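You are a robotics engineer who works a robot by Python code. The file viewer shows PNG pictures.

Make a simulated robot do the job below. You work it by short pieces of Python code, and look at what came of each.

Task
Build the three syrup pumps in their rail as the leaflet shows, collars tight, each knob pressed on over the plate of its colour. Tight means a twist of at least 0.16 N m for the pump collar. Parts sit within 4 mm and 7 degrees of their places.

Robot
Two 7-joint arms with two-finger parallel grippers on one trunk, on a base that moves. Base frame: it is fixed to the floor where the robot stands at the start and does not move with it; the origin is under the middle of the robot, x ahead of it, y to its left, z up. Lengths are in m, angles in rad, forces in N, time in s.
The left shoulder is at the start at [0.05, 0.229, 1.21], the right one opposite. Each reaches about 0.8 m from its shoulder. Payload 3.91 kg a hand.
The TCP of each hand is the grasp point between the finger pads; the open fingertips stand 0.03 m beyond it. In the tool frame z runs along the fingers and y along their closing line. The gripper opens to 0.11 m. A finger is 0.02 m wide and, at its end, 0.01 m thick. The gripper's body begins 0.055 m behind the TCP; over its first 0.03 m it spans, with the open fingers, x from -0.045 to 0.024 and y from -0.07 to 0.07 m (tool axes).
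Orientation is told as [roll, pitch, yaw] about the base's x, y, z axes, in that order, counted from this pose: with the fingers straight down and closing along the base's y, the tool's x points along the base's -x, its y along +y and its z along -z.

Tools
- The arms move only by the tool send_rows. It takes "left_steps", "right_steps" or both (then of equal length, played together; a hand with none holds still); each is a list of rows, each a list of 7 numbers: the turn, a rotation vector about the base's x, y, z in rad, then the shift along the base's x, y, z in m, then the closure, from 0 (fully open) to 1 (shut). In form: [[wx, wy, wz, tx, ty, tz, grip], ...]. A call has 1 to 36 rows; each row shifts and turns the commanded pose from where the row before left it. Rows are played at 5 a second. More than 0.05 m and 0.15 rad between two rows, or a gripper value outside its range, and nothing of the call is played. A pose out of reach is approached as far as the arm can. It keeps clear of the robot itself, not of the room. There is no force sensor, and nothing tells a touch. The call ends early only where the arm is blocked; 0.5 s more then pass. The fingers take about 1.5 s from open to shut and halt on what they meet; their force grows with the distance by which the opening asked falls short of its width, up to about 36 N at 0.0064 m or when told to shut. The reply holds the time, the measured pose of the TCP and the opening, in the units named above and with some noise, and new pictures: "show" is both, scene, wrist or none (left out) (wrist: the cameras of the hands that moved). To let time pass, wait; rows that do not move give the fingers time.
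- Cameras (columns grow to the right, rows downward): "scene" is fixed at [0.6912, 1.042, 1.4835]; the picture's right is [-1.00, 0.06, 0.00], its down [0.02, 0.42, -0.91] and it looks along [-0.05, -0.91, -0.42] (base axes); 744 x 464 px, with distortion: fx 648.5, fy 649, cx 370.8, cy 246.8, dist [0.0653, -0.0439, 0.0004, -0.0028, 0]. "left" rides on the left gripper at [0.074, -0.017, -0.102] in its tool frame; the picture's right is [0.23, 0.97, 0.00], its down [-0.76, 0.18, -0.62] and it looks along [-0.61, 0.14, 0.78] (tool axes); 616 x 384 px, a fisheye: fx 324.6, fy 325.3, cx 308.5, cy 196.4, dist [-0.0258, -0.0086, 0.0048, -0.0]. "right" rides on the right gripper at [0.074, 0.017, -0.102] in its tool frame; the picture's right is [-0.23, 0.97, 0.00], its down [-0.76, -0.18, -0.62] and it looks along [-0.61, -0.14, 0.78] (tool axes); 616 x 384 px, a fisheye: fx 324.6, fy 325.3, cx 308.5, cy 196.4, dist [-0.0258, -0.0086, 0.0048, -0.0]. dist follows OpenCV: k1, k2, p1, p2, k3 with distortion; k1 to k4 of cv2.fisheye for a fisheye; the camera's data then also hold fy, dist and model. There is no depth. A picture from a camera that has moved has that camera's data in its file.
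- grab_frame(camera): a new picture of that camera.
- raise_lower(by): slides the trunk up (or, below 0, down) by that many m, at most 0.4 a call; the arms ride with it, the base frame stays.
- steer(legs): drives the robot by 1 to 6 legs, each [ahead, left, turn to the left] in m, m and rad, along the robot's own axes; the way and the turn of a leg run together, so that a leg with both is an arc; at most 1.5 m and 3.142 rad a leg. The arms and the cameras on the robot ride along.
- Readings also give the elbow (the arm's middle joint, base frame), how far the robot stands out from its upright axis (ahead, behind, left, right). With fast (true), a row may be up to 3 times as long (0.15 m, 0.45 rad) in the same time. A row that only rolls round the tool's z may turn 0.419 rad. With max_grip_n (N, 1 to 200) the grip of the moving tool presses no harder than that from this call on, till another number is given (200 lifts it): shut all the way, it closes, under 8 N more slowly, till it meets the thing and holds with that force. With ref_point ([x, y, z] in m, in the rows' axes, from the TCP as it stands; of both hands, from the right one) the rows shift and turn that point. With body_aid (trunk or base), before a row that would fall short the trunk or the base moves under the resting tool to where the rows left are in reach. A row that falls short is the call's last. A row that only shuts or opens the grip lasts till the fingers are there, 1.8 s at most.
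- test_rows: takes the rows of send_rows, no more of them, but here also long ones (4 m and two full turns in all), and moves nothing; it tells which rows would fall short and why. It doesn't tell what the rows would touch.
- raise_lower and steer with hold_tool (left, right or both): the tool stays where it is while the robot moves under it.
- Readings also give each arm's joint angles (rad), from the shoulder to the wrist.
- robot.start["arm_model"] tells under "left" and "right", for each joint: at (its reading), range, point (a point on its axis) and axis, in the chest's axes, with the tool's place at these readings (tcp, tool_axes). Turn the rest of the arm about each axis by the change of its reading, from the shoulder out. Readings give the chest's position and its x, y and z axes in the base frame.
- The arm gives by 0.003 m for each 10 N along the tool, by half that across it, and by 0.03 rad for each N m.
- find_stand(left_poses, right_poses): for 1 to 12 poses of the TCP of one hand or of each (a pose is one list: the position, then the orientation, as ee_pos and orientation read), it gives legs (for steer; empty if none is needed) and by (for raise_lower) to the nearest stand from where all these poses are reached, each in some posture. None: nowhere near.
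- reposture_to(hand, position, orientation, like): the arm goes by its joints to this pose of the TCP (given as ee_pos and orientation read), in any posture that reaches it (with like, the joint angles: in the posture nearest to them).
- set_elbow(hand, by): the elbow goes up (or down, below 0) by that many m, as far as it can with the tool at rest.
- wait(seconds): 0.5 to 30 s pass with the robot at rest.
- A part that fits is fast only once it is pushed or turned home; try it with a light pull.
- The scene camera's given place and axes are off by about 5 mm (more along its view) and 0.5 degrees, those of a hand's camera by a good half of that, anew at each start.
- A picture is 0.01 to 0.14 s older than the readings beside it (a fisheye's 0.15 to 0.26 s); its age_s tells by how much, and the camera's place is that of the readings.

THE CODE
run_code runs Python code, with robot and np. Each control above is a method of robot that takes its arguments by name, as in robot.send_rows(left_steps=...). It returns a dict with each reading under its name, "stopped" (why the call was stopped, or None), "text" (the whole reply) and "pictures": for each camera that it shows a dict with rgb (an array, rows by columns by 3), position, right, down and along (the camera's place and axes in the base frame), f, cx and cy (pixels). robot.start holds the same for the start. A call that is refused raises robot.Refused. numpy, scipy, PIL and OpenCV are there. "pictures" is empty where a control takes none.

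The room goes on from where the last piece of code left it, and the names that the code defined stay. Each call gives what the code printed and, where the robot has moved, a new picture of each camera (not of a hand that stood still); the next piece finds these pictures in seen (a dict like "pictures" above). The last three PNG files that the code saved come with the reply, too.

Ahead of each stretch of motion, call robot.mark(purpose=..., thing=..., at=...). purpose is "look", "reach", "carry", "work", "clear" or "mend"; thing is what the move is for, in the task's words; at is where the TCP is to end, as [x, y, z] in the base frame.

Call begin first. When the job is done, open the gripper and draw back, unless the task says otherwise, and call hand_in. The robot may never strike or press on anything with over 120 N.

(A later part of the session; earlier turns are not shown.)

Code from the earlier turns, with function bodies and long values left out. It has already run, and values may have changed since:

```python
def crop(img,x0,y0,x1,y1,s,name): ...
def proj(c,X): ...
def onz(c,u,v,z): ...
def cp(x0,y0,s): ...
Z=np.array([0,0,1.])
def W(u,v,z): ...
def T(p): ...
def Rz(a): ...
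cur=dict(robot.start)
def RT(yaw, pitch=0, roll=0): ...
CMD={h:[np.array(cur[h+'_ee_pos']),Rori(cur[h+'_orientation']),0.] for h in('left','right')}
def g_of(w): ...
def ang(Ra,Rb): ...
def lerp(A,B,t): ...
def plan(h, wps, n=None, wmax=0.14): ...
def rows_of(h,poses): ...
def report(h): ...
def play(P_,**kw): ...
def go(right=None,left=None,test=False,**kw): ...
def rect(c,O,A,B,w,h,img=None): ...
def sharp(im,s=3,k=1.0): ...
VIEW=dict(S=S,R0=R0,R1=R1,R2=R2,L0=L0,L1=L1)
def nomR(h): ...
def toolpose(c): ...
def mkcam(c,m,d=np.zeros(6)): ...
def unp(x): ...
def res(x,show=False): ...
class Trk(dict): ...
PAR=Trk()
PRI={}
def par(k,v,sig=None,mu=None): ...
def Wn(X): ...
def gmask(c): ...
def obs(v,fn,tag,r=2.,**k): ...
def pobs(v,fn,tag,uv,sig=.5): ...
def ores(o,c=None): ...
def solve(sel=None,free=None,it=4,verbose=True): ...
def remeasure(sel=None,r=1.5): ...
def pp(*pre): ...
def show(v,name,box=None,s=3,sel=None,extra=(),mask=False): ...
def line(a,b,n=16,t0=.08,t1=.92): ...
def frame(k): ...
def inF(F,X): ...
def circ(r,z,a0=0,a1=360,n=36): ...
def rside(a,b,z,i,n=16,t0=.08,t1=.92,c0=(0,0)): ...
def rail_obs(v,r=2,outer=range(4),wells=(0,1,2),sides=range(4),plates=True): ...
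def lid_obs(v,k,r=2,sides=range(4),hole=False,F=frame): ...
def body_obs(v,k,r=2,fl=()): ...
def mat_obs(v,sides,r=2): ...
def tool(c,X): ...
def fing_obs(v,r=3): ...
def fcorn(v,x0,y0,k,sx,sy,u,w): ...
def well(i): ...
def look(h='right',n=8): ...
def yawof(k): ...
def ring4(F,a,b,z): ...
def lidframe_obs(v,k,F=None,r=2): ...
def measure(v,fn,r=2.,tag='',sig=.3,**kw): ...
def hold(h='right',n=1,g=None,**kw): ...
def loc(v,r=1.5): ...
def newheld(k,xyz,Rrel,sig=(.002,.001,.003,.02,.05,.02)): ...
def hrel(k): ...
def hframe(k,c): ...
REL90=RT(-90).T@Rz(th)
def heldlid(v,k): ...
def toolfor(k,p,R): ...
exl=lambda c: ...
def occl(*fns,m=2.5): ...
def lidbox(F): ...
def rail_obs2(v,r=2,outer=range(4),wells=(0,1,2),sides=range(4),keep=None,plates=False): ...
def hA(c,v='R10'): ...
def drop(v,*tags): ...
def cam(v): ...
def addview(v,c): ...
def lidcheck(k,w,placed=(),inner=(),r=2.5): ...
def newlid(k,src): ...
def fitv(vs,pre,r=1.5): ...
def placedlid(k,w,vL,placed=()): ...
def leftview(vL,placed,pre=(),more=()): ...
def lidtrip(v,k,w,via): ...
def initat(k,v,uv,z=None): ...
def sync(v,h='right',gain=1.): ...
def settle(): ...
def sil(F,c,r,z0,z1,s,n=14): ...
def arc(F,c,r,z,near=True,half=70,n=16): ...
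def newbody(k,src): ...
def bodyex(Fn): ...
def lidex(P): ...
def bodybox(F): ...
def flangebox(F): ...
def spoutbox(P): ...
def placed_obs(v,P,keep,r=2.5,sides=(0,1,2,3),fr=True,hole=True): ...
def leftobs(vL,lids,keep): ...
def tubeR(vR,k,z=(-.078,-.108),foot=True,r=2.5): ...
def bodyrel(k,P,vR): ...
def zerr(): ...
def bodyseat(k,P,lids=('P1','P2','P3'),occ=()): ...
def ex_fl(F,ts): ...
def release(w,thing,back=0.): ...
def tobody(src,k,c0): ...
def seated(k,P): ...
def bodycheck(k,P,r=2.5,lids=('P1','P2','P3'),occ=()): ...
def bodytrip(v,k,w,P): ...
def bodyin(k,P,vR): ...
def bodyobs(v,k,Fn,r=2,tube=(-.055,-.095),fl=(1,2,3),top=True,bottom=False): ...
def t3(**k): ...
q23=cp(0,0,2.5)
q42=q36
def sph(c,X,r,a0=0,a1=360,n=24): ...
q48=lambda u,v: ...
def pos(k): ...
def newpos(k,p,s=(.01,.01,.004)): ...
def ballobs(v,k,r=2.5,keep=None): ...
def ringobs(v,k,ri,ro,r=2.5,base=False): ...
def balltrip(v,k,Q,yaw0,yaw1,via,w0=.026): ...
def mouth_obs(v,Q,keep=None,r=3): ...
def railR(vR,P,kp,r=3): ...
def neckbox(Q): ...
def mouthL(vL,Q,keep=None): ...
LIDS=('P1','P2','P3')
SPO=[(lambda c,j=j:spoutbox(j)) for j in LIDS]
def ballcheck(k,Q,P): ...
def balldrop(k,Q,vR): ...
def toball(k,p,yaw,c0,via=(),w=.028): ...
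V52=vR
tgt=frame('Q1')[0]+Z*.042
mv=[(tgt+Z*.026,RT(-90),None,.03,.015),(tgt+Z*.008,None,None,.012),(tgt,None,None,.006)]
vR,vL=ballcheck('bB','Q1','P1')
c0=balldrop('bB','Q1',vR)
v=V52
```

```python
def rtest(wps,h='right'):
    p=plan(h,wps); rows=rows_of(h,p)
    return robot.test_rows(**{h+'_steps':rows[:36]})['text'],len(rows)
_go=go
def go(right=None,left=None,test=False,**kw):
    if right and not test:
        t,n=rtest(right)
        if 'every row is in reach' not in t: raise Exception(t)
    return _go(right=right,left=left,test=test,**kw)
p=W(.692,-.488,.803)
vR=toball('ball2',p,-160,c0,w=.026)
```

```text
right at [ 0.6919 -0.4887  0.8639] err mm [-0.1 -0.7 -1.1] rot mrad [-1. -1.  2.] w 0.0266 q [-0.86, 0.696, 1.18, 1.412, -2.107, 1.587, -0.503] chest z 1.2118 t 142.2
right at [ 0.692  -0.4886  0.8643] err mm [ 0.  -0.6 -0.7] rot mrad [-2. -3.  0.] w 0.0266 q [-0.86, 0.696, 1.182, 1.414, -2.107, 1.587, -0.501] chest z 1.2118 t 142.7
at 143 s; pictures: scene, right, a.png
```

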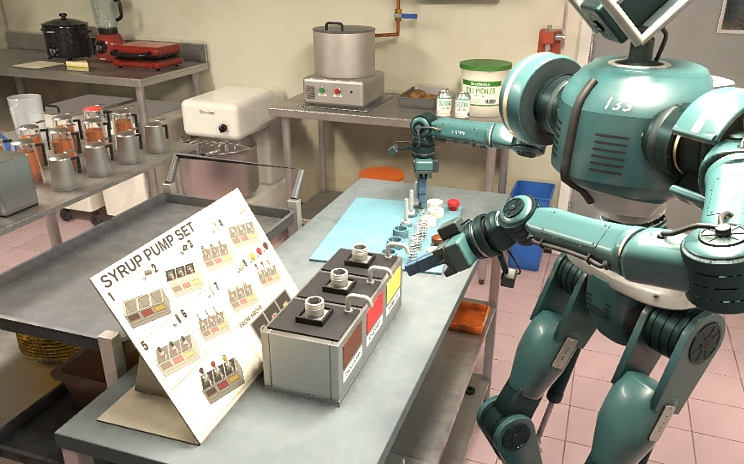

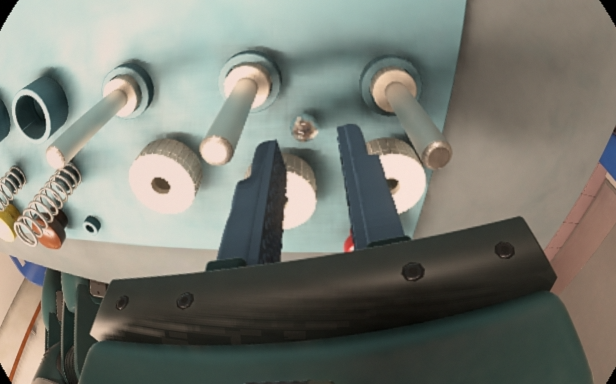

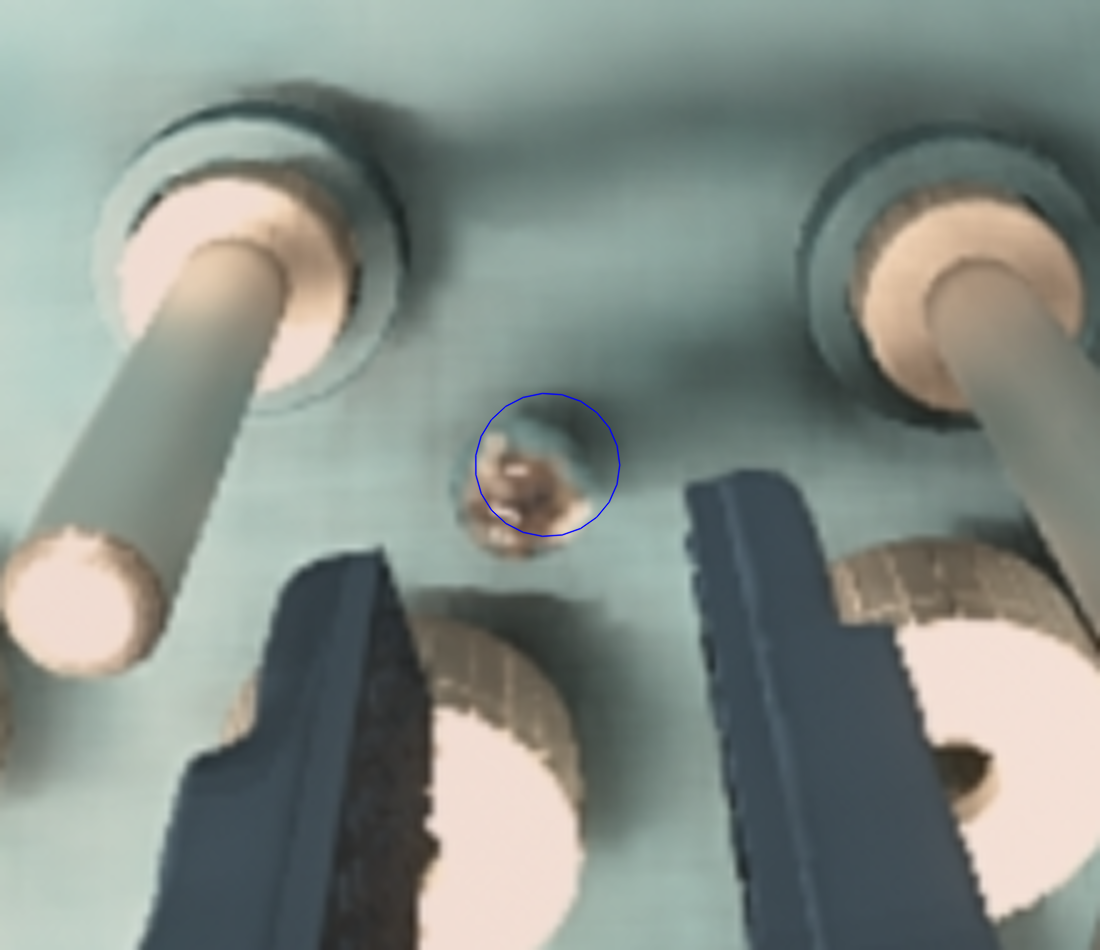

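```python
V57=vR; print(V52,V57)
for k,x in dict(PL_rs=.005,PL_rp=.0115,PL_zp=-.064,PL_rt=.004,C_r=.0225,C_h=.02,C_ri=.006).items(): par(k,x,.003)
for i in range(6): PRI[f'd_{V57}_{i}']=(0,.002 if i<3 else .003)
def plobs(v,k,r=3,top=True,piston=True,z=(-.008,-.05),Fn=None):
    Fn=Fn or (lambda c:frame(k))
    for sg in(1,-1): obs(v,lambda c,sg=sg:sil(Fn(c),c,PAR['PL_rs'],*z,sg,14),f'{k}_s{sg}',r,minc=4)
    if piston: obs(v,lambda c:arc(Fn(c),c,PAR['PL_rp'],PAR['PL_zp'],True,100,20),k+'_p',r,pol=1,minc=4)
    if top: obs(v,lambda c:arc(Fn(c),c,PAR['PL_rt'],0,False,50,10),k+'_top',r,minc=4)
def colobs(v,k,r=3,Fn=None,keep=None,bot=True,hole=True):
    Fn=Fn or (lambda c:frame(k))
    obs(v,lambda c:inF(Fn(c),circ(PAR['C_r'],0,0,355,48)),k+'_top',r,pol=1,minc=4,keep=keep)
    if hole: obs(v,lambda c:inF(Fn(c),circ(PAR['C_ri'],0,0,345,20)),k+'_hole',r,pol=-1,minc=4,keep=keep)
    if bot: obs(v,lambda c:arc(Fn(c),c,PAR['C_r'],-PAR['C_h'],True,50,14),k+'_bot',r,minc=3,keep=keep)
# start the odd view from the plunger tops
for k,uv in dict(pl1=(57,158),pl2=(215.5,151.5),pl3=(437,155)).items(): pobs(V57,lambda c,k=k:pos(k),k+'_pt',uv,1.5)
pobs(V57,lambda c:pos('col1'),'col1_pt',(161,185),1.5)
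solve(lambda o:o['v']==V57,lambda k:k.startswith('d_'+V57)); pp('d_'+V57)
for k in('pl1','pl2','pl3'): plobs(V57,k)
for k in('pl1','pl2'): plobs(V52,k)
plobs('R23','pl2',4); plobs('R23','pl3',4,top=False,z=(-.02,-.05)); plobs('R23','pl1',4,top=False,z=(-.02,-.05))
colobs(V52,'col1'); colobs(V52,'col2'); colobs(V57,'col1'); colobs('R23','col3',4); colobs('R23','col1',4); colobs('R42','col2',4); colobs('R16','col1',4)
drop(V57,'pl1_pt','pl2_pt','pl3_pt','col1_pt')
vs=[V52,V57,'R23','R42','R16']; pre=['pl1','pl2','pl3','col','PL_','C_']
fitv(vs,pre,2)
newpos('ball2',T(onz(cam(V57),*cp(200,30,5)(524,485),.803)),(.01,.01,.001)); ballobs(V57,'ball2',2); ballobs(V52,'ball2',2); ballobs('R23','ball2',2)
fitv(vs,pre+['ball2'],1.5)
show(V57,'a.png',(20,30,480,230),3); show(V52,'b.png',(280,0,616,240),4)
```

```text
R52 R57
R57:8/0.93 
d_R57_0=1.4(0.5)  d_R57_1=-1.6(0.4)  d_R57_2=-1.1(0.7)  d_R57_3=1.0(2.8)  d_R57_4=0.4(2.9)  d_R57_5=1.0(2.7)
R16:177/0.20 R23:380/0.16 R42:254/0.14 R52:226/0.22 R57:247/0.16 
d_R16_0=-0.0(0.1)  d_R16_1=-0.0(0.1)  d_R16_2=-0.6(0.1)  d_R16_3=-0.0(1.0)  d_R16_4=-0.2(0.9)  d_R16_5=1.3(0.7)  d_R23_0=0.1(0.1)  d_R23_1=0.1(0.1)  d_R23_2=-0.3(0.1)  d_R23_3=-0.5(0.8)  d_R23_4=0.7(1.0)  d_R23_5=-0.3(0.7)  d_R42_0=-0.1(0.1)  d_R42_1=-0.1(0.1)  d_R42_2=0.1(0.2)  d_R42_3=1.7(0.8)  d_R42_4=-0.0(0.7)  d_R42_5=0.1(0.7)  d_R52_0=-0.4(0.2)  d_R52_1=-0.7(0.2)  d_R52_2=-1.2(0.2)  d_R52_3=-0.1(1.0)  d_R52_4=0.8(1.0)  d_R52_5=0.5(0.9)  col1_u=649.6(0.1)  col1_v=-401.6(0.1)  col1_z=815.0(0.2)  col1_a=0.0(0.0)  col2_u=645.7(0.2)  col2_v=-476.1(0.3)  col2_z=815.4(0.4)  col2_a=0.0(0.0)  col3_u=665.6(0.8)  col3_v=-538.9(0.6)  col3_z=816.3(0.7)  col3_a=0.0(0.0)  pl1_u=705.5(0.1)  pl1_v=-379.3(0.1)  pl1_z=875.3(0.2)  pl1_a=0.0(0.0)  pl2_u=713.2(0.1)  pl2_v=-454.6(0.1)  pl2_z=875.3(0.2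)  pl2_a=-0.0(0.0)  pl3_u=721.1(0.2)  pl3_v=-529.7(0.2)  pl3_z=876.4(0.4)  pl3_a=-0.0(0.0)  d_R57_0=0.3(0.1)  d_R57_1=-1.2(0.1)  d_R57_2=-1.5(0.2)  d_R57_3=-2.4(1.2)  d_R57_4=0.3(1.2)  d_R57_5=0.3(1.1)  PL_rs=5.9(0.0)  PL_rp=11.6(0.0)  PL_zp=-66.4(0.2)  PL_rt=3.4(0.2)  C_r=23.0(0.0)  C_h=19.1(0.1)  C_ri=6.5(0.0)
R16:176/0.19 R23:401/0.17 R42:259/0.14 R52:250/0.25 R57:276/0.16 
d_R16_0=-0.0(0.1)  d_R16_1=-0.0(0.1)  d_R16_2=-0.6(0.1)  d_R16_3=0.0(1.0)  d_R16_4=-0.2(0.9)  d_R16_5=1.2(0.7)  d_R23_0=0.0(0.1)  d_R23_1=0.1(0.1)  d_R23_2=-0.3(0.1)  d_R23_3=-0.5(0.8)  d_R23_4=0.7(1.0)  d_R23_5=-0.3(0.7)  d_R42_0=-0.1(0.1)  d_R42_1=-0.1(0.1)  d_R42_2=0.2(0.2)  d_R42_3=1.7(0.8)  d_R42_4=-0.2(0.7)  d_R42_5=0.2(0.7)  d_R52_0=-0.4(0.2)  d_R52_1=-0.7(0.2)  d_R52_2=-1.2(0.2)  d_R52_3=-0.2(1.0)  d_R52_4=0.9(1.0)  d_R52_5=0.3(0.9)  col1_u=649.5(0.1)  col1_v=-401.6(0.1)  col1_z=815.0(0.2)  col1_a=0.0(0.0)  col2_u=645.8(0.2)  col2_v=-476.1(0.3)  col2_z=815.4(0.4)  col2_a=0.0(0.0)  col3_u=665.6(0.8)  col3_v=-538.9(0.6)  col3_z=816.2(0.7)  col3_a=0.0(0.0)  pl1_u=705.5(0.1)  pl1_v=-379.3(0.1)  pl1_z=875.2(0.2)  pl1_a=-0.0(0.0)  pl2_u=713.2(0.1)  pl2_v=-454.6(0.1)  pl2_z=875.2(0.2)  pl2_a=0.0(0.0)  pl3_u=721.1(0.2)  pl3_v=-529.7(0.2)  pl3_z=876.4(0.4)  pl3_a=-0.0(0.0)  ball2_u=690.3(0.2)  ball2_v=-486.2(0.2)  ball2_z=803.8(0.3)  ball2_a=0.0(0.0)  d_R57_0=0.3(0.1)  d_R57_1=-1.2(0.1)  d_R57_2=-1.5(0.2)  d_R57_3=-2.5(1.2)  d_R57_4=-0.1(1.2)  d_R57_5=0.4(1.1)  PL_rs=5.9(0.0)  PL_rp=11.6(0.0)  PL_zp=-66.3(0.2)  PL_rt=3.6(0.2)  C_r=23.0(0.0)  C_h=19.1(0.1)  C_ri=6.5(0.0)
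at 143 s; pictures: a.png, b.png
```

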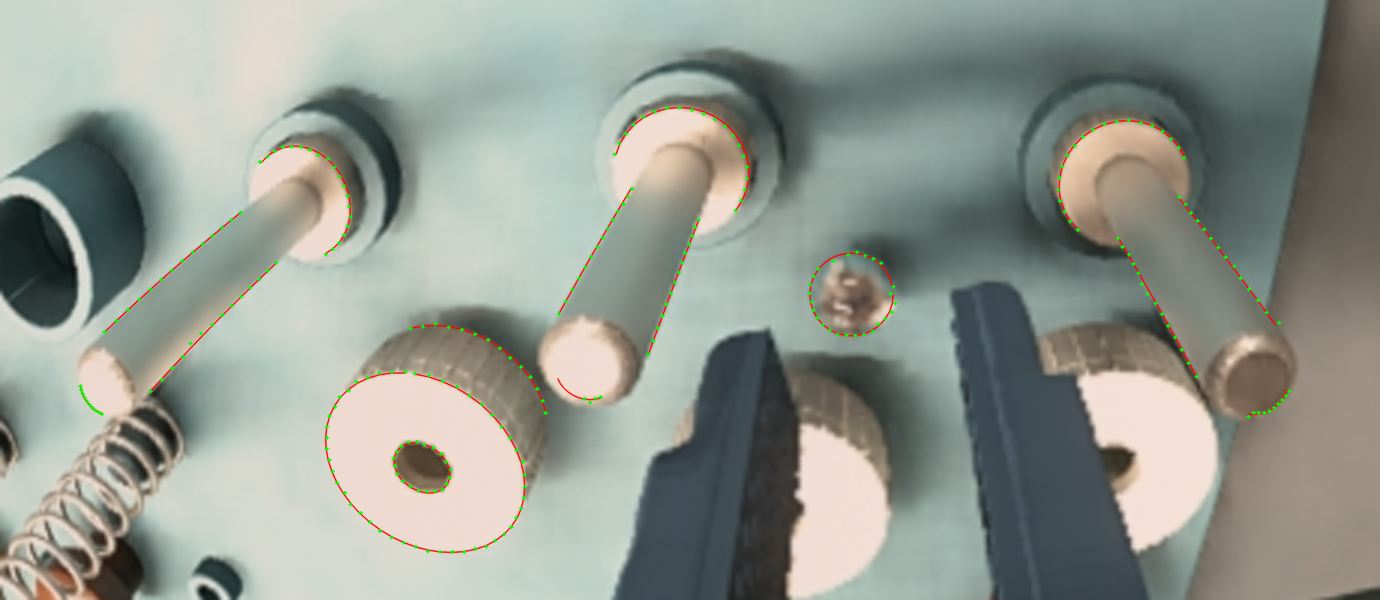

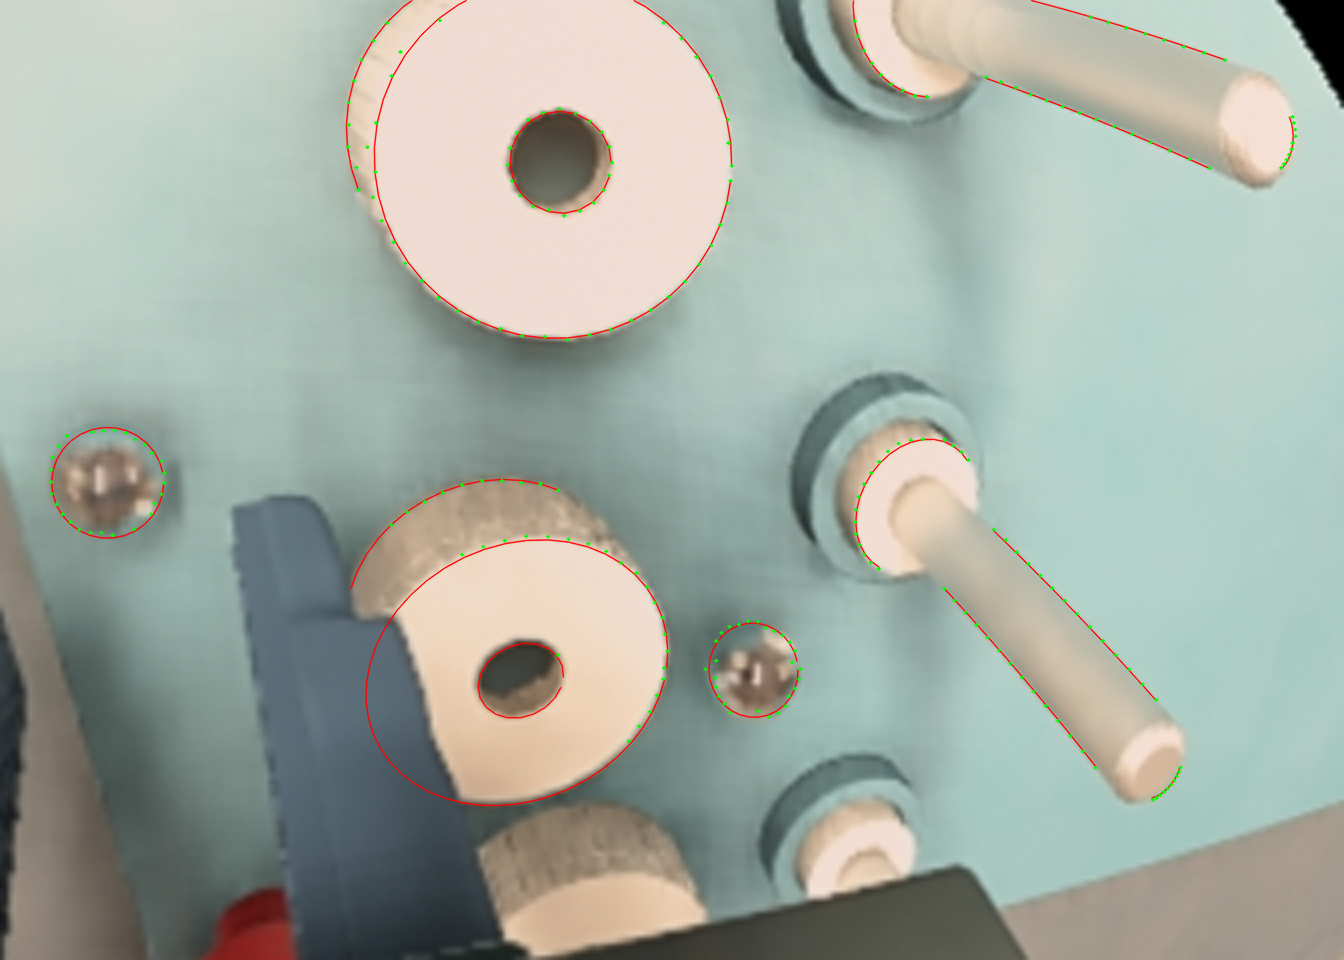

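```python
sync(V57,gain=.9); p=pos('ball2')
go(right=[(p+Z*.044,RT(-160),None,.008,.004),(p+Z*.0262,None,g_of(.025),.007)])
hold(g=1.,max_grip_n=15)
c0=CMD['right'][0].copy(); tgt=frame('Q2')[0]+Z*.042
def ret(via,up=.15): return [(c0+Z*.02,None,None,.015),(c0+Z*up,None,None,.04,.05),*via,(tgt+Z*.035,RT(-90),None,.045,.025),(tgt+Z*.008,None,None,.015),(tgt,None,None,.006)]
for via in ([],[(W(.78,-.2,1.0),None,None,.045,.1)],[(W(.62,-.15,1.0),None,None,.045,.1)],[(W(.68,-.1,.96),None,None,.045,.05)]): print(rtest(ret(via)))
```

```text
right at [ 0.6891 -0.4869  0.8294] err mm [-1.3 -0.6 -0.6] rot mrad [ 4. -1. -5.] w 0.0257 q [-0.805, 0.67, 1.112, 1.361, -2.145, 1.524, -0.522] chest z 1.2124 t 144.5
right at [ 0.6888 -0.4868  0.8298] err mm [-1.5 -0.6 -0.2] rot mrad [ 4. -1. -5.] w 0.0147 q [-0.805, 0.67, 1.112, 1.363, -2.143, 1.524, -0.522] chest z 1.2124 t 145.7
('right hand would fall short: row 20, 21, 22, 24 (row 20: joint 1, 2 at its end (1 is at the shoulder); short by 0.007 m and 0.017 rad; another posture of the arm reaches the last pose; with body_aid the robot looks for a place from which the rows are in reach)', 24)
('right hand would fall short: row 21, 22, 23 (row 21: joint 1, 2 at its end (1 is at the shoulder); short by 0.009 m and 0.017 rad; another posture of the arm reaches the last pose; with body_aid the robot looks for a place from which the rows are in reach)', 25)
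('right hand would fall short: row 21, 22, 23 (row 21: joint 1, 2 at its end (1 is at the shoulder); short by 0.01 m and 0.035 rad; another posture of the arm reaches the last pose; with body_aid the robot looks for a place from which the rows are in reach)', 25)
('every row is in reach', 25)
at 146 s; pictures: scene, right
```

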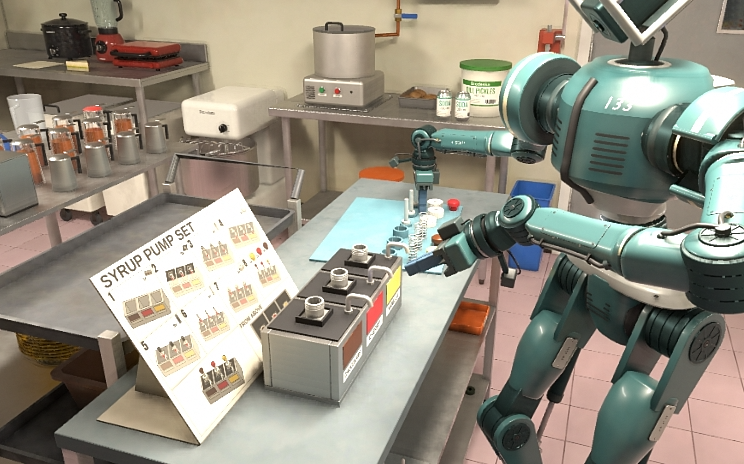

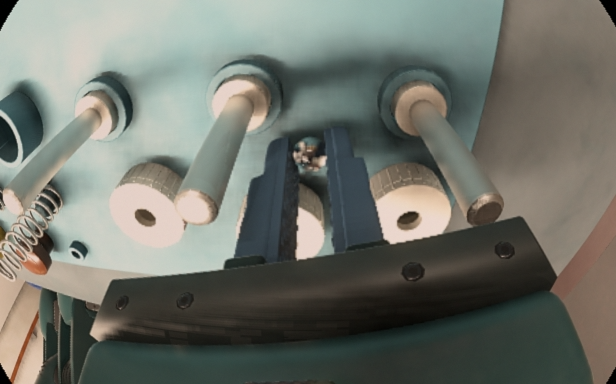

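```python
def lowvia(z=.945): return [(W(.68,-.12,z),None,None,.045,.05),(W(.66,.07,1.015),None,None,.045,.04)]
mv=ret([(W(.68,-.12,.945),RT(-110),None,.045,.05),(W(.66,.07,1.015),RT(-95),None,.045,.04)],.11)
print(rtest(mv),rtest(mv+[(frame('Q3')[0]+Z*.06,None,None,.045)]))
robot.mark(purpose='carry',thing='last ball',at=list(tgt-Z*.008))
go(right=mv); settle()
vR,vL=ballcheck('bC','Q2','P2')
```

```text
('every row is in reach', 24) ('every row is in reach', 26)
right at [0.6547 0.2285 0.9904] err mm [-0.9 -0.2  2.1] rot mrad [-2.  5. -6.] w 0.0147 q [1.215, 0.501, -1.131, 1.445, -1.915, 1.782, 0.052] chest z 1.2128 t 151.6
right at [0.6546 0.2284 0.9906] err mm [-1.  -0.3  2.3] rot mrad [-2.  5. -6.] w 0.0147 q [1.215, 0.503, -1.129, 1.447, -1.915, 1.782, 0.052] chest z 1.2128 t 152.1
L59:236/0.35 R58:120/0.21 
d_R58_0=0.4(0.1)  d_R58_1=0.1(0.2)  d_R58_2=0.5(0.1)  d_R58_3=-0.2(1.1)  d_R58_4=0.1(1.2)  d_R58_5=0.5(0.9)  d_L59_0=-0.2(0.2)  d_L59_1=0.5(0.2)  d_L59_2=0.1(0.2)  d_L59_3=-0.3(0.7)  d_L59_4=0.5(1.0)  d_L59_5=0.2(0.9)  bC_x=0.5(0.9)  bC_y=-0.5(0.2)  bC_z=26.6(1.3)  bC_a=0.0(0.0)  bC_b=0.0(0.0)  bC_c=0.0(0.0)
L59:236/0.36 R58:135/0.22 
Q2_u=655.4(0.1)  Q2_v=229.1(0.2)  d_R58_0=0.4(0.1)  d_R58_1=0.1(0.2)  d_R58_2=0.5(0.1)  d_R58_3=-0.2(1.1)  d_R58_4=0.1(1.2)  d_R58_5=0.4(0.9)  d_L59_0=-0.2(0.2)  d_L59_1=0.5(0.2)  d_L59_2=0.1(0.2)  d_L59_3=-0.3(0.7)  d_L59_4=0.5(1.0)  d_L59_5=0.1(0.9)  bC_x=1.3(0.8)  bC_y=-0.4(0.2)  bC_z=25.6(1.3)  bC_a=0.0(0.0)  bC_b=0.0(0.0)  bC_c=0.0(0.0)
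ball rel mouth [-0.9711  1.1192 18.9806]
at 152 s; pictures: scene, right, a.png, b.png
```

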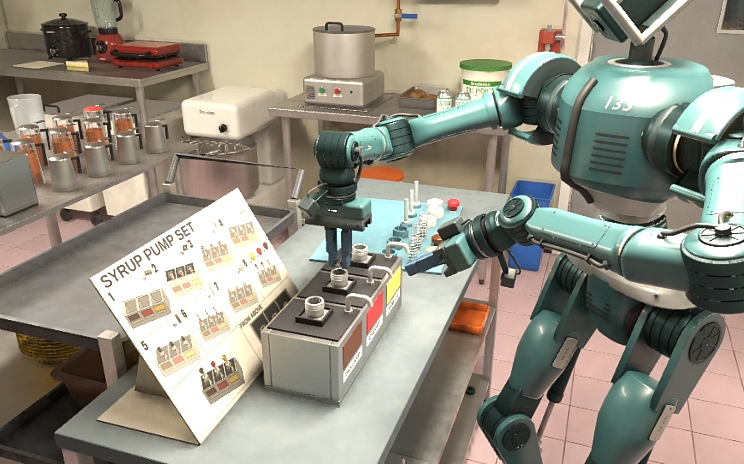

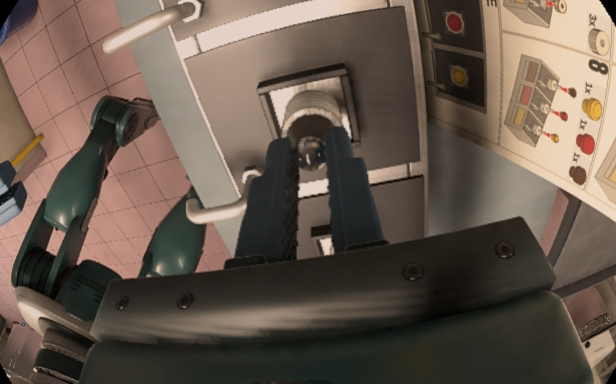

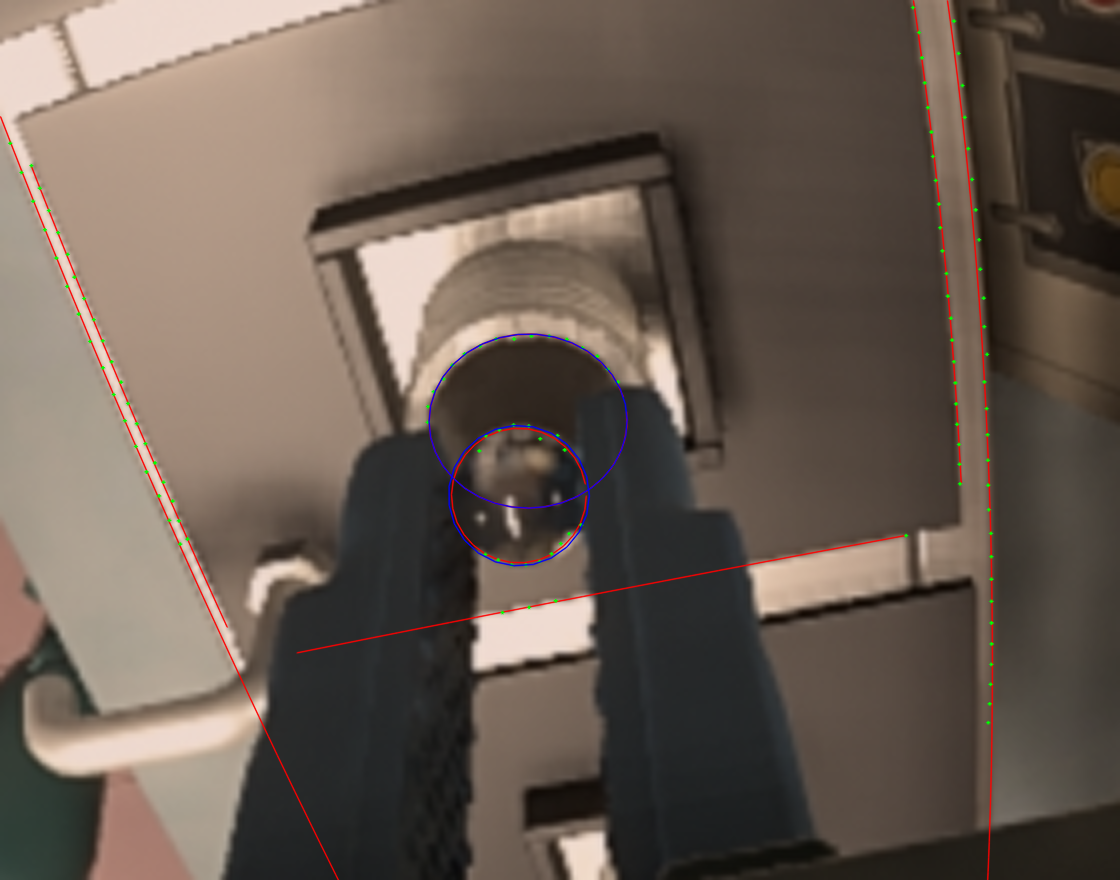

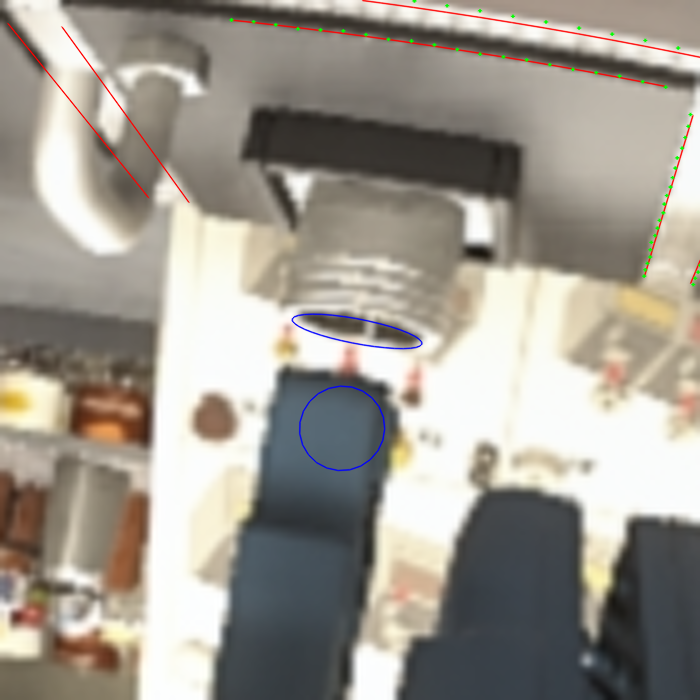

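```python
c0=balldrop('bC','Q2',vR)
for k,x in dict(S_r=.0105,S_len=.07).items(): par(k,x,.003)
for k,p in dict(sp1=(.6225,-.1582,.866),sp2=(.630,-.2336,.866),sp3=(.638,-.309,.866)).items(): newpos(k,p)
def spobs(v,k,r=3,Fn=None,top=True,bot=True,sides=(-.006,-.06),keep=None):
    Fn=Fn or (lambda c:frame(k))
    if top: obs(v,lambda c:arc(Fn(c),c,PAR['S_r'],-.0008,False,95,24),k+'_top',r,minc=4,chan=(1,0,-.6),keep=keep)
    if bot: obs(v,lambda c:arc(Fn(c),c,PAR['S_r'],-PAR['S_len']+.0008,True,60,14),k+'_bot',r,minc=2,chan=(1,-.5,-.5),keep=keep)
    if sides:
        for sg in(1,-1): obs(v,lambda c,sg=sg:sil(Fn(c),c,PAR['S_r'],*sides,sg,24)[::sg*1],f'{k}_s{sg}',r,minc=2,sig=.5,keep=keep)
p=pos('sp1'); robot.mark(purpose='reach',thing='first spring',at=list(p+Z*.016))
go(right=[(c0+Z*.04,None,None,.025,.02),(W(.64,-.05,1.0),None,g_of(.036),.045,.05),(p+Z*.10,RT(-84),g_of(.038),.04,.03),(p+Z*.046,None,None,.02)]); settle()
vR=look()
for v,k in(('R48','sp1'),('R30','sp1'),(vR,'sp1'),('R36','sp2'),('R42','sp3'),('R42','sp2')): spobs(v,k,3,sides=None)
fitv(['R48','R30','R36','R42',vR],['sp','S_'],2)
show(vR,'a.png',(220,30,420,220),5); show('R48','b.png',(180,30,330,180),6)
```

```text
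right at [0.6541 0.2279 0.9796] err mm [-1.7  0.1 -0.2] rot mrad [-1.  1. -1.] w 0.0147 q [1.197, 0.504, -1.138, 1.443, -1.925, 1.761, 0.047] chest z 1.2128 t 153.2
right at [0.6541 0.2279 0.9795] err mm [-1.7  0.1 -0.3] rot mrad [-1.  1. -1.] w 0.0265 q [1.197, 0.504, -1.138, 1.443, -1.925, 1.761, 0.047] chest z 1.2128 t 153.8
right at [ 0.621  -0.1577  0.9098] err mm [-1.5  0.5 -2.2] rot mrad [ 2.  4. -4.] w 0.0372 q [0.89, 1.829, -1.468, 2.321, -1.847, 1.052, -0.319] chest z 1.2129 t 157.5
right at [ 0.6211 -0.1575  0.9102] err mm [-1.4  0.7 -1.8] rot mrad [ 2.  4. -6.] w 0.0372 q [0.89, 1.829, -1.468, 2.321, -1.847, 1.052, -0.319] chest z 1.2129 t 158.0
R30:226/0.17 R36:262/0.16 R42:324/0.14 R48:152/0.11 R60:38/0.15 
d_R30_0=-0.0(0.1)  d_R30_1=-0.0(0.1)  d_R30_2=-0.2(0.2)  d_R30_3=-0.3(0.9)  d_R30_4=0.0(0.6)  d_R30_5=-0.0(0.8)  d_R36_0=0.0(0.1)  d_R36_1=0.1(0.1)  d_R36_2=0.3(0.2)  d_R36_3=2.0(0.8)  d_R36_4=0.2(0.6)  d_R36_5=-0.9(0.8)  d_R42_0=-0.1(0.1)  d_R42_1=-0.0(0.1)  d_R42_2=0.2(0.2)  d_R42_3=1.5(0.6)  d_R42_4=-0.2(0.6)  d_R42_5=0.1(0.5)  d_R48_0=-0.6(0.1)  d_R48_1=-0.0(0.1)  d_R48_2=0.1(0.1)  d_R48_3=-0.1(1.0)  d_R48_4=0.2(1.0)  d_R48_5=0.5(0.6)  S_r=10.8(0.1)  S_len=71.1(0.5)  sp1_u=621.8(0.2)  sp1_v=-158.0(0.2)  sp1_z=865.5(0.5)  sp1_a=-0.0(0.0)  sp2_u=629.0(0.2)  sp2_v=-234.4(0.2)  sp2_z=864.4(0.5)  sp2_a=0.0(0.0)  sp3_u=637.4(0.3)  sp3_v=-310.3(0.4)  sp3_z=865.6(1.0)  sp3_a=-0.0(0.0)  d_R60_0=0.5(0.2)  d_R60_1=1.0(0.3)  d_R60_2=0.0(0.5)  d_R60_3=0.4(1.1)  d_R60_4=-0.4(1.1)  d_R60_5=0.0(1.2)
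at 158 s; pictures: scene, right, c.png, a.png, b.png
```

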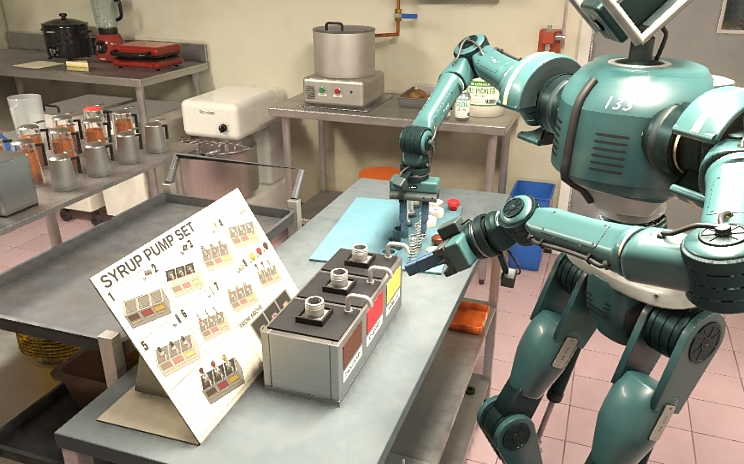

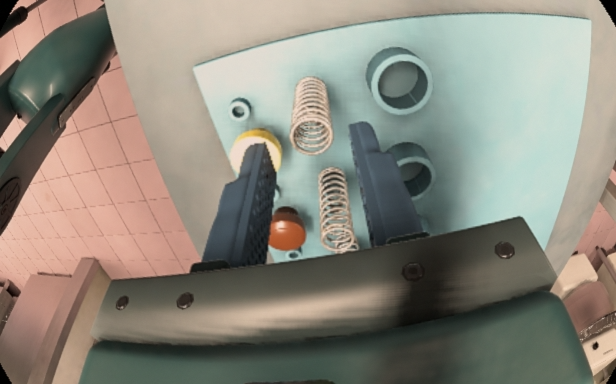

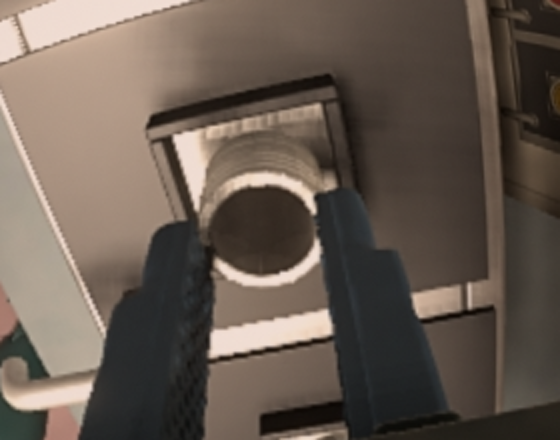

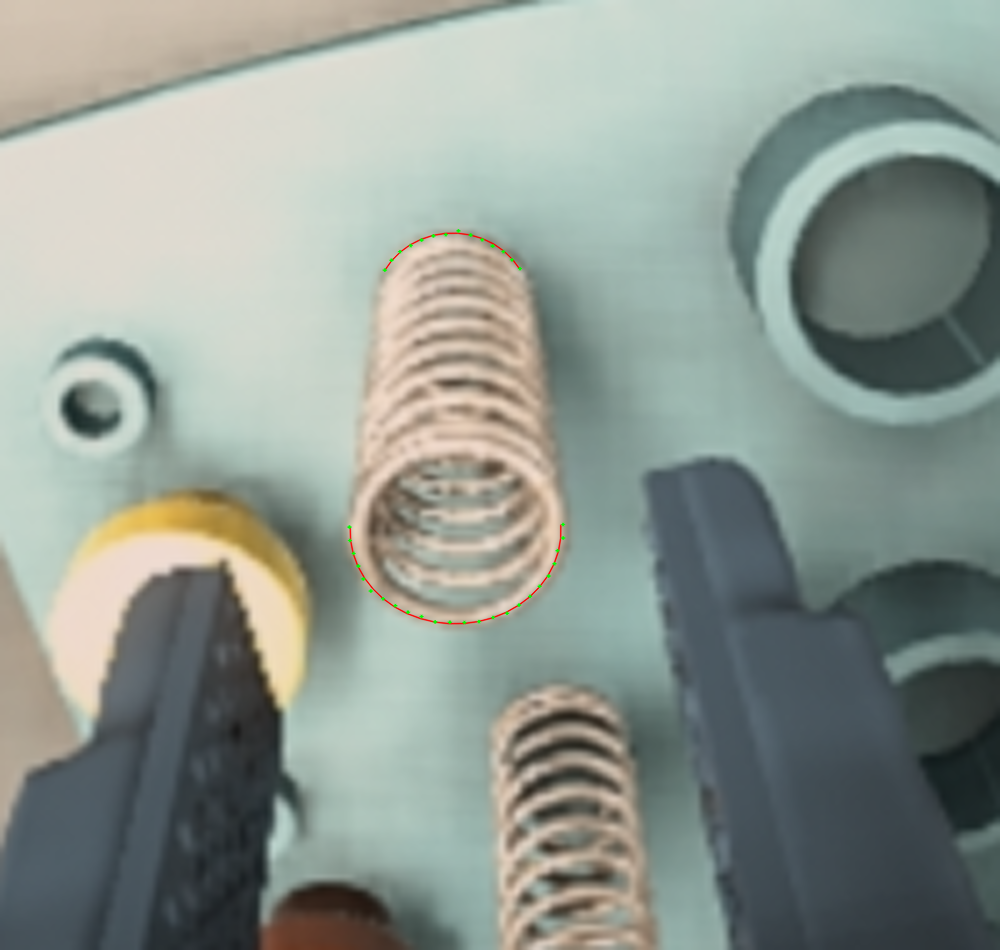

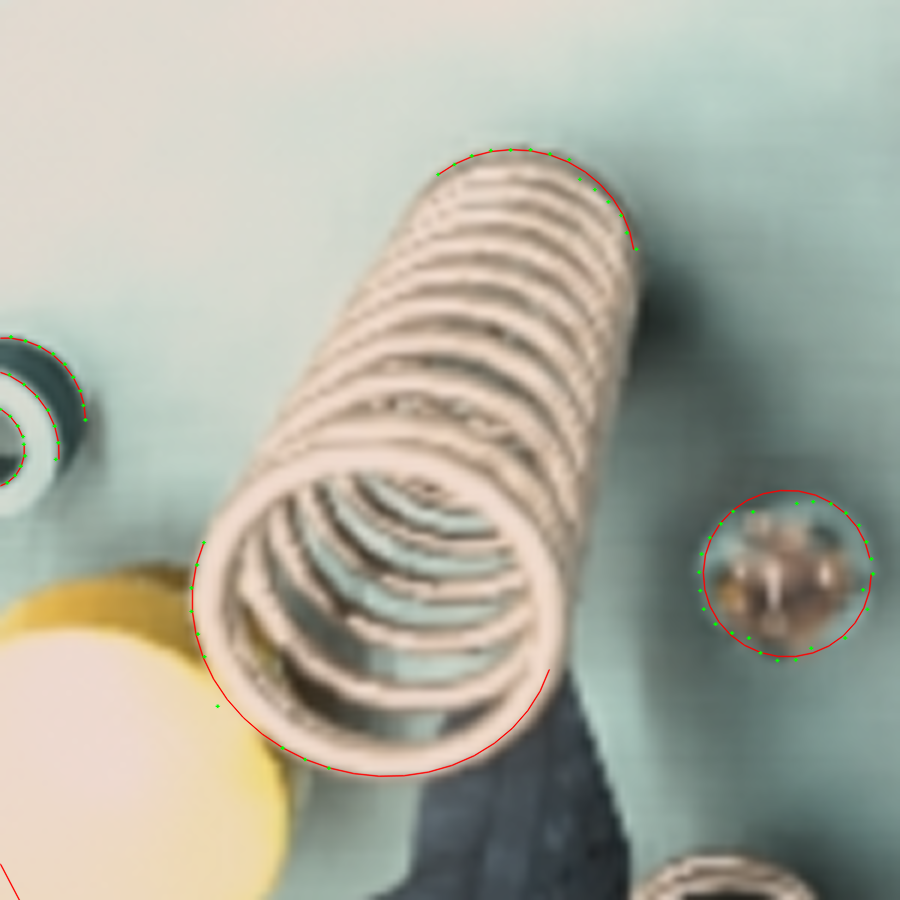

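```python
def springtrip(v,k,Q):
    sync(v,gain=.8); p=pos(k)
    go(right=[(p+Z*.032,RT(-84),None,.01,.004),(p+Z*.0148,None,g_of(.031),.007)])
    hold(g=1.,max_grip_n=10)
    if not .018<cur['right_width']<.024: raise Exception('bad grip')
    tgt=frame(Q)[0]+Z*(.015+.070+.012)
    robot.mark(purpose='carry',thing='spring',at=list(tgt-Z*.06))
    c0=CMD['right'][0].copy()
    go(right=[(c0+Z*.015,None,None,.012),(c0+W(.005,.01,.10),None,None,.035,.04),(W(.65,0.,1.06),RT(-90),None,.045,.05),(tgt+Z*.025,None,None,.045,.015),(tgt+Z*.008,None,None,.012),(tgt,None,None,.005)]); settle()
springtrip(vR,'sp1','Q3')
vR=look(); vL=look('left'); newheld('sA',(0,0,.015),REL90,(.002,.0005,.002,.008,.03,1e-6))
H=lambda c:hframe('sA',cam(vR))
ex=[lambda c:inF(H(c),circ(.011,0)),lambda c:inF(H(c),circ(.011,-.07)),lambda c:inF(frame('Q3'),circ(.0125,0))]
show(vR,'a.png',(220,30,420,220),5,extra=ex); show(vL,'b.png',(320,60,460,220),6,extra=ex)
```

```text
right at [ 0.6219 -0.1587  0.8796] err mm [ 0.1 -0.7 -0.7] rot mrad [-3. -3.  3.] w 0.0311 q [0.841, 1.768, -1.52, 2.279, -1.948, 0.988, -0.269] chest z 1.2129 t 159.4
right at [ 0.6219 -0.1588  0.8795] err mm [ 0.1 -0.8 -0.8] rot mrad [-3. -3.  3.] w 0.0224 q [0.841, 1.768, -1.52, 2.279, -1.948, 0.988, -0.269] chest z 1.2129 t 160.3
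right at [0.6538 0.3445 1.0426] err mm [-0.  -0.9 -0.2] rot mrad [-1. -3.  6.] w 0.022 q [1.515, 0.103, -1.344, 0.789, -1.77, 1.688, -0.131] chest z 1.2154 t 164.5
right at [0.654  0.3445 1.0425] err mm [ 0.1 -0.9 -0.3] rot mrad [ 1. -3.  6.] w 0.022 q [1.513, 0.105, -1.344, 0.789, -1.77, 1.688, -0.131] chest z 1.2154 t 165.0
at 165 s; pictures: scene, right, a.png, b.png
```

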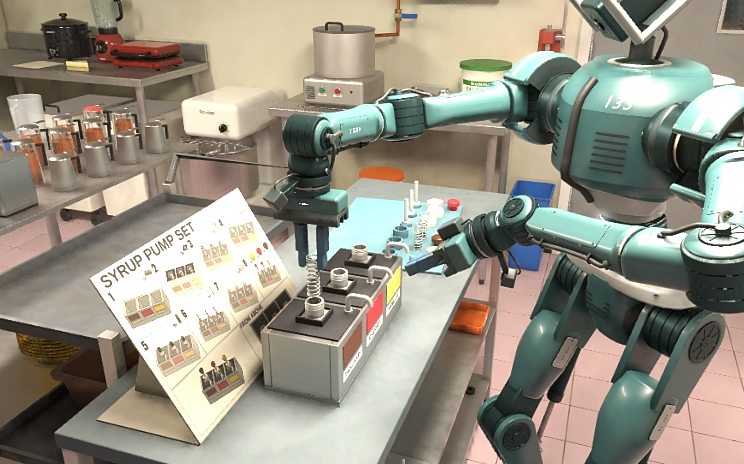

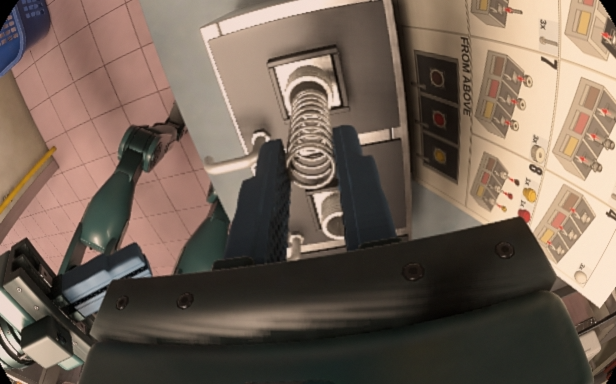

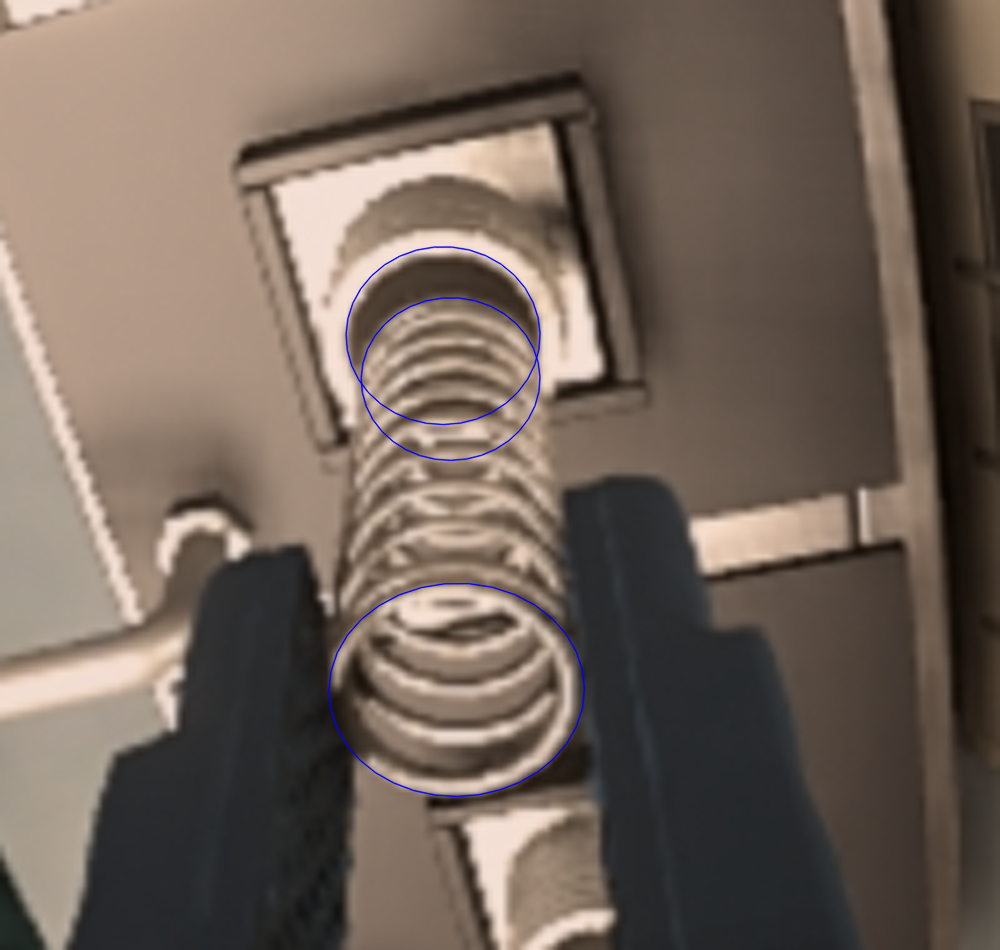

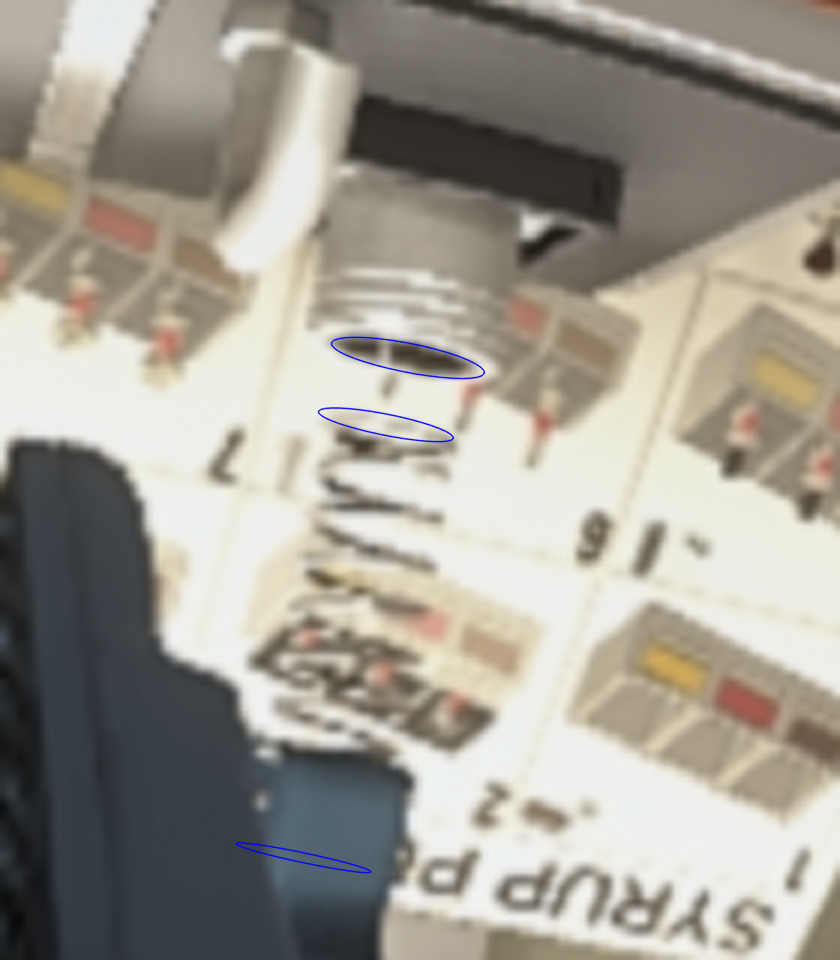

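```python
def cylbox(F,r,z0,z1): return np.concatenate([inF(F,circ(r,z0)),inF(F,circ(r,z1))])
def railfit(vR,vL,P,Q,held,r=3.5,occL=()):
    kp=occl(lambda c:neckbox(Q),lambda c:spoutbox(P),held); railR(vR,P,kp,r)
    leftobs(vL,LIDS,occl(*SPO,*occL))
    if P=='P3': pass
    for n in 'uv': PRI[f'{P}_{n}']=(PAR[f'{P}_{n}'],.0015); PRI[f'{Q}_{n}']=(PAR[f'{Q}_{n}'],.002)
    s=lambda o:o['v'] in(vR,vL); f=lambda x:x.startswith(('d_'+vR+'_','d_'+vL+'_',P+'_u',P+'_v',P+'_a'))
    solve(s,f,verbose=False); remeasure(s,2); solve(s,f,verbose=False)
    obs(vR,lambda c:inF(frame(P),rside(PAR['L_f'],PAR['L_f'],PAR['L_h'],2,12)),P+'_ft2',1.5,minc=4,keep=kp)
    return kp
def springcheck(k,Q,P,vR=None,vL=None):
    vR=vR or look(); vL=vL or look('left'); newheld(k,(0,0,.015),REL90,(.002,.0005,.002,.008,.03,1e-6))
    H=lambda c:hframe(k,cam(vR)); held=lambda c:cylbox(H(c),.0115,0,-.071)
    railfit(vR,vL,P,Q,held)
    obs(vR,lambda c:arc(hframe(k,c),c,PAR['S_r'],-.0008,False,55,20),k+'_top',3.5,minc=4,pol=1,usemask=False)
    obs(vR,lambda c:arc(hframe(k,c),c,PAR['S_r'],-PAR['S_len']+.0008,True,65,16),k+'_bot',3,minc=4,pol=1)
    mouth_obs(vR,Q,occl(held,m=1.5),3); mouthL(vL,Q)
    fitv([vR,vL],[k+'_',Q+'_u',Q+'_v',P+'_u',P+'_v'])
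    F=H(None); print('foot rel mouth',T(inF(F,[0,0,-PAR['S_len']])-frame(Q)[0])*1e3,'top',T(F[0]-frame(Q)[0])*1e3)
    ex=[lambda c:inF(H(c),circ(.011,-.071)),lambda c:inF(frame(Q),circ(.0125,0))]+[lambda c,sg=sg:sil(H(c),c,.011,0,-.071,sg) for sg in(1,-1)]
    x=int(proj(cam(vL),frame(Q)[0])[0]); show(vR,'a.png',(220,30,420,220),5); show(vL,'b.png',(x-70,40,x+70,200),6,extra=ex)
    return vR,vL
vR,vL=springcheck('sA','Q3','P3',vR,vL)
```

```text
L62:246/0.29 R61:163/0.16 
P3_u=654.9(0.1)  P3_v=345.1(0.1)  Q3_u=654.0(0.2)  Q3_v=345.0(0.1)  d_R61_0=0.7(0.2)  d_R61_1=0.9(0.2)  d_R61_2=1.5(0.2)  d_R61_3=-0.2(1.1)  d_R61_4=-0.1(1.2)  d_R61_5=-0.6(0.9)  d_L62_0=-0.3(0.2)  d_L62_1=0.5(0.2)  d_L62_2=0.3(0.2)  d_L62_3=-0.3(0.8)  d_L62_4=0.2(1.0)  d_L62_5=0.5(0.9)  sA_x=-0.0(1.0)  sA_y=-0.3(0.2)  sA_z=14.4(1.3)  sA_a=2.4(3.6)  sA_b=-0.2(9.4)  sA_c=0.0(0.0)
foot rel mouth [ 0.1745 -0.1147 12.3986] top [ 0.1897 -0.1683 83.4533]
at 165 s; pictures: a.png, b.png
```

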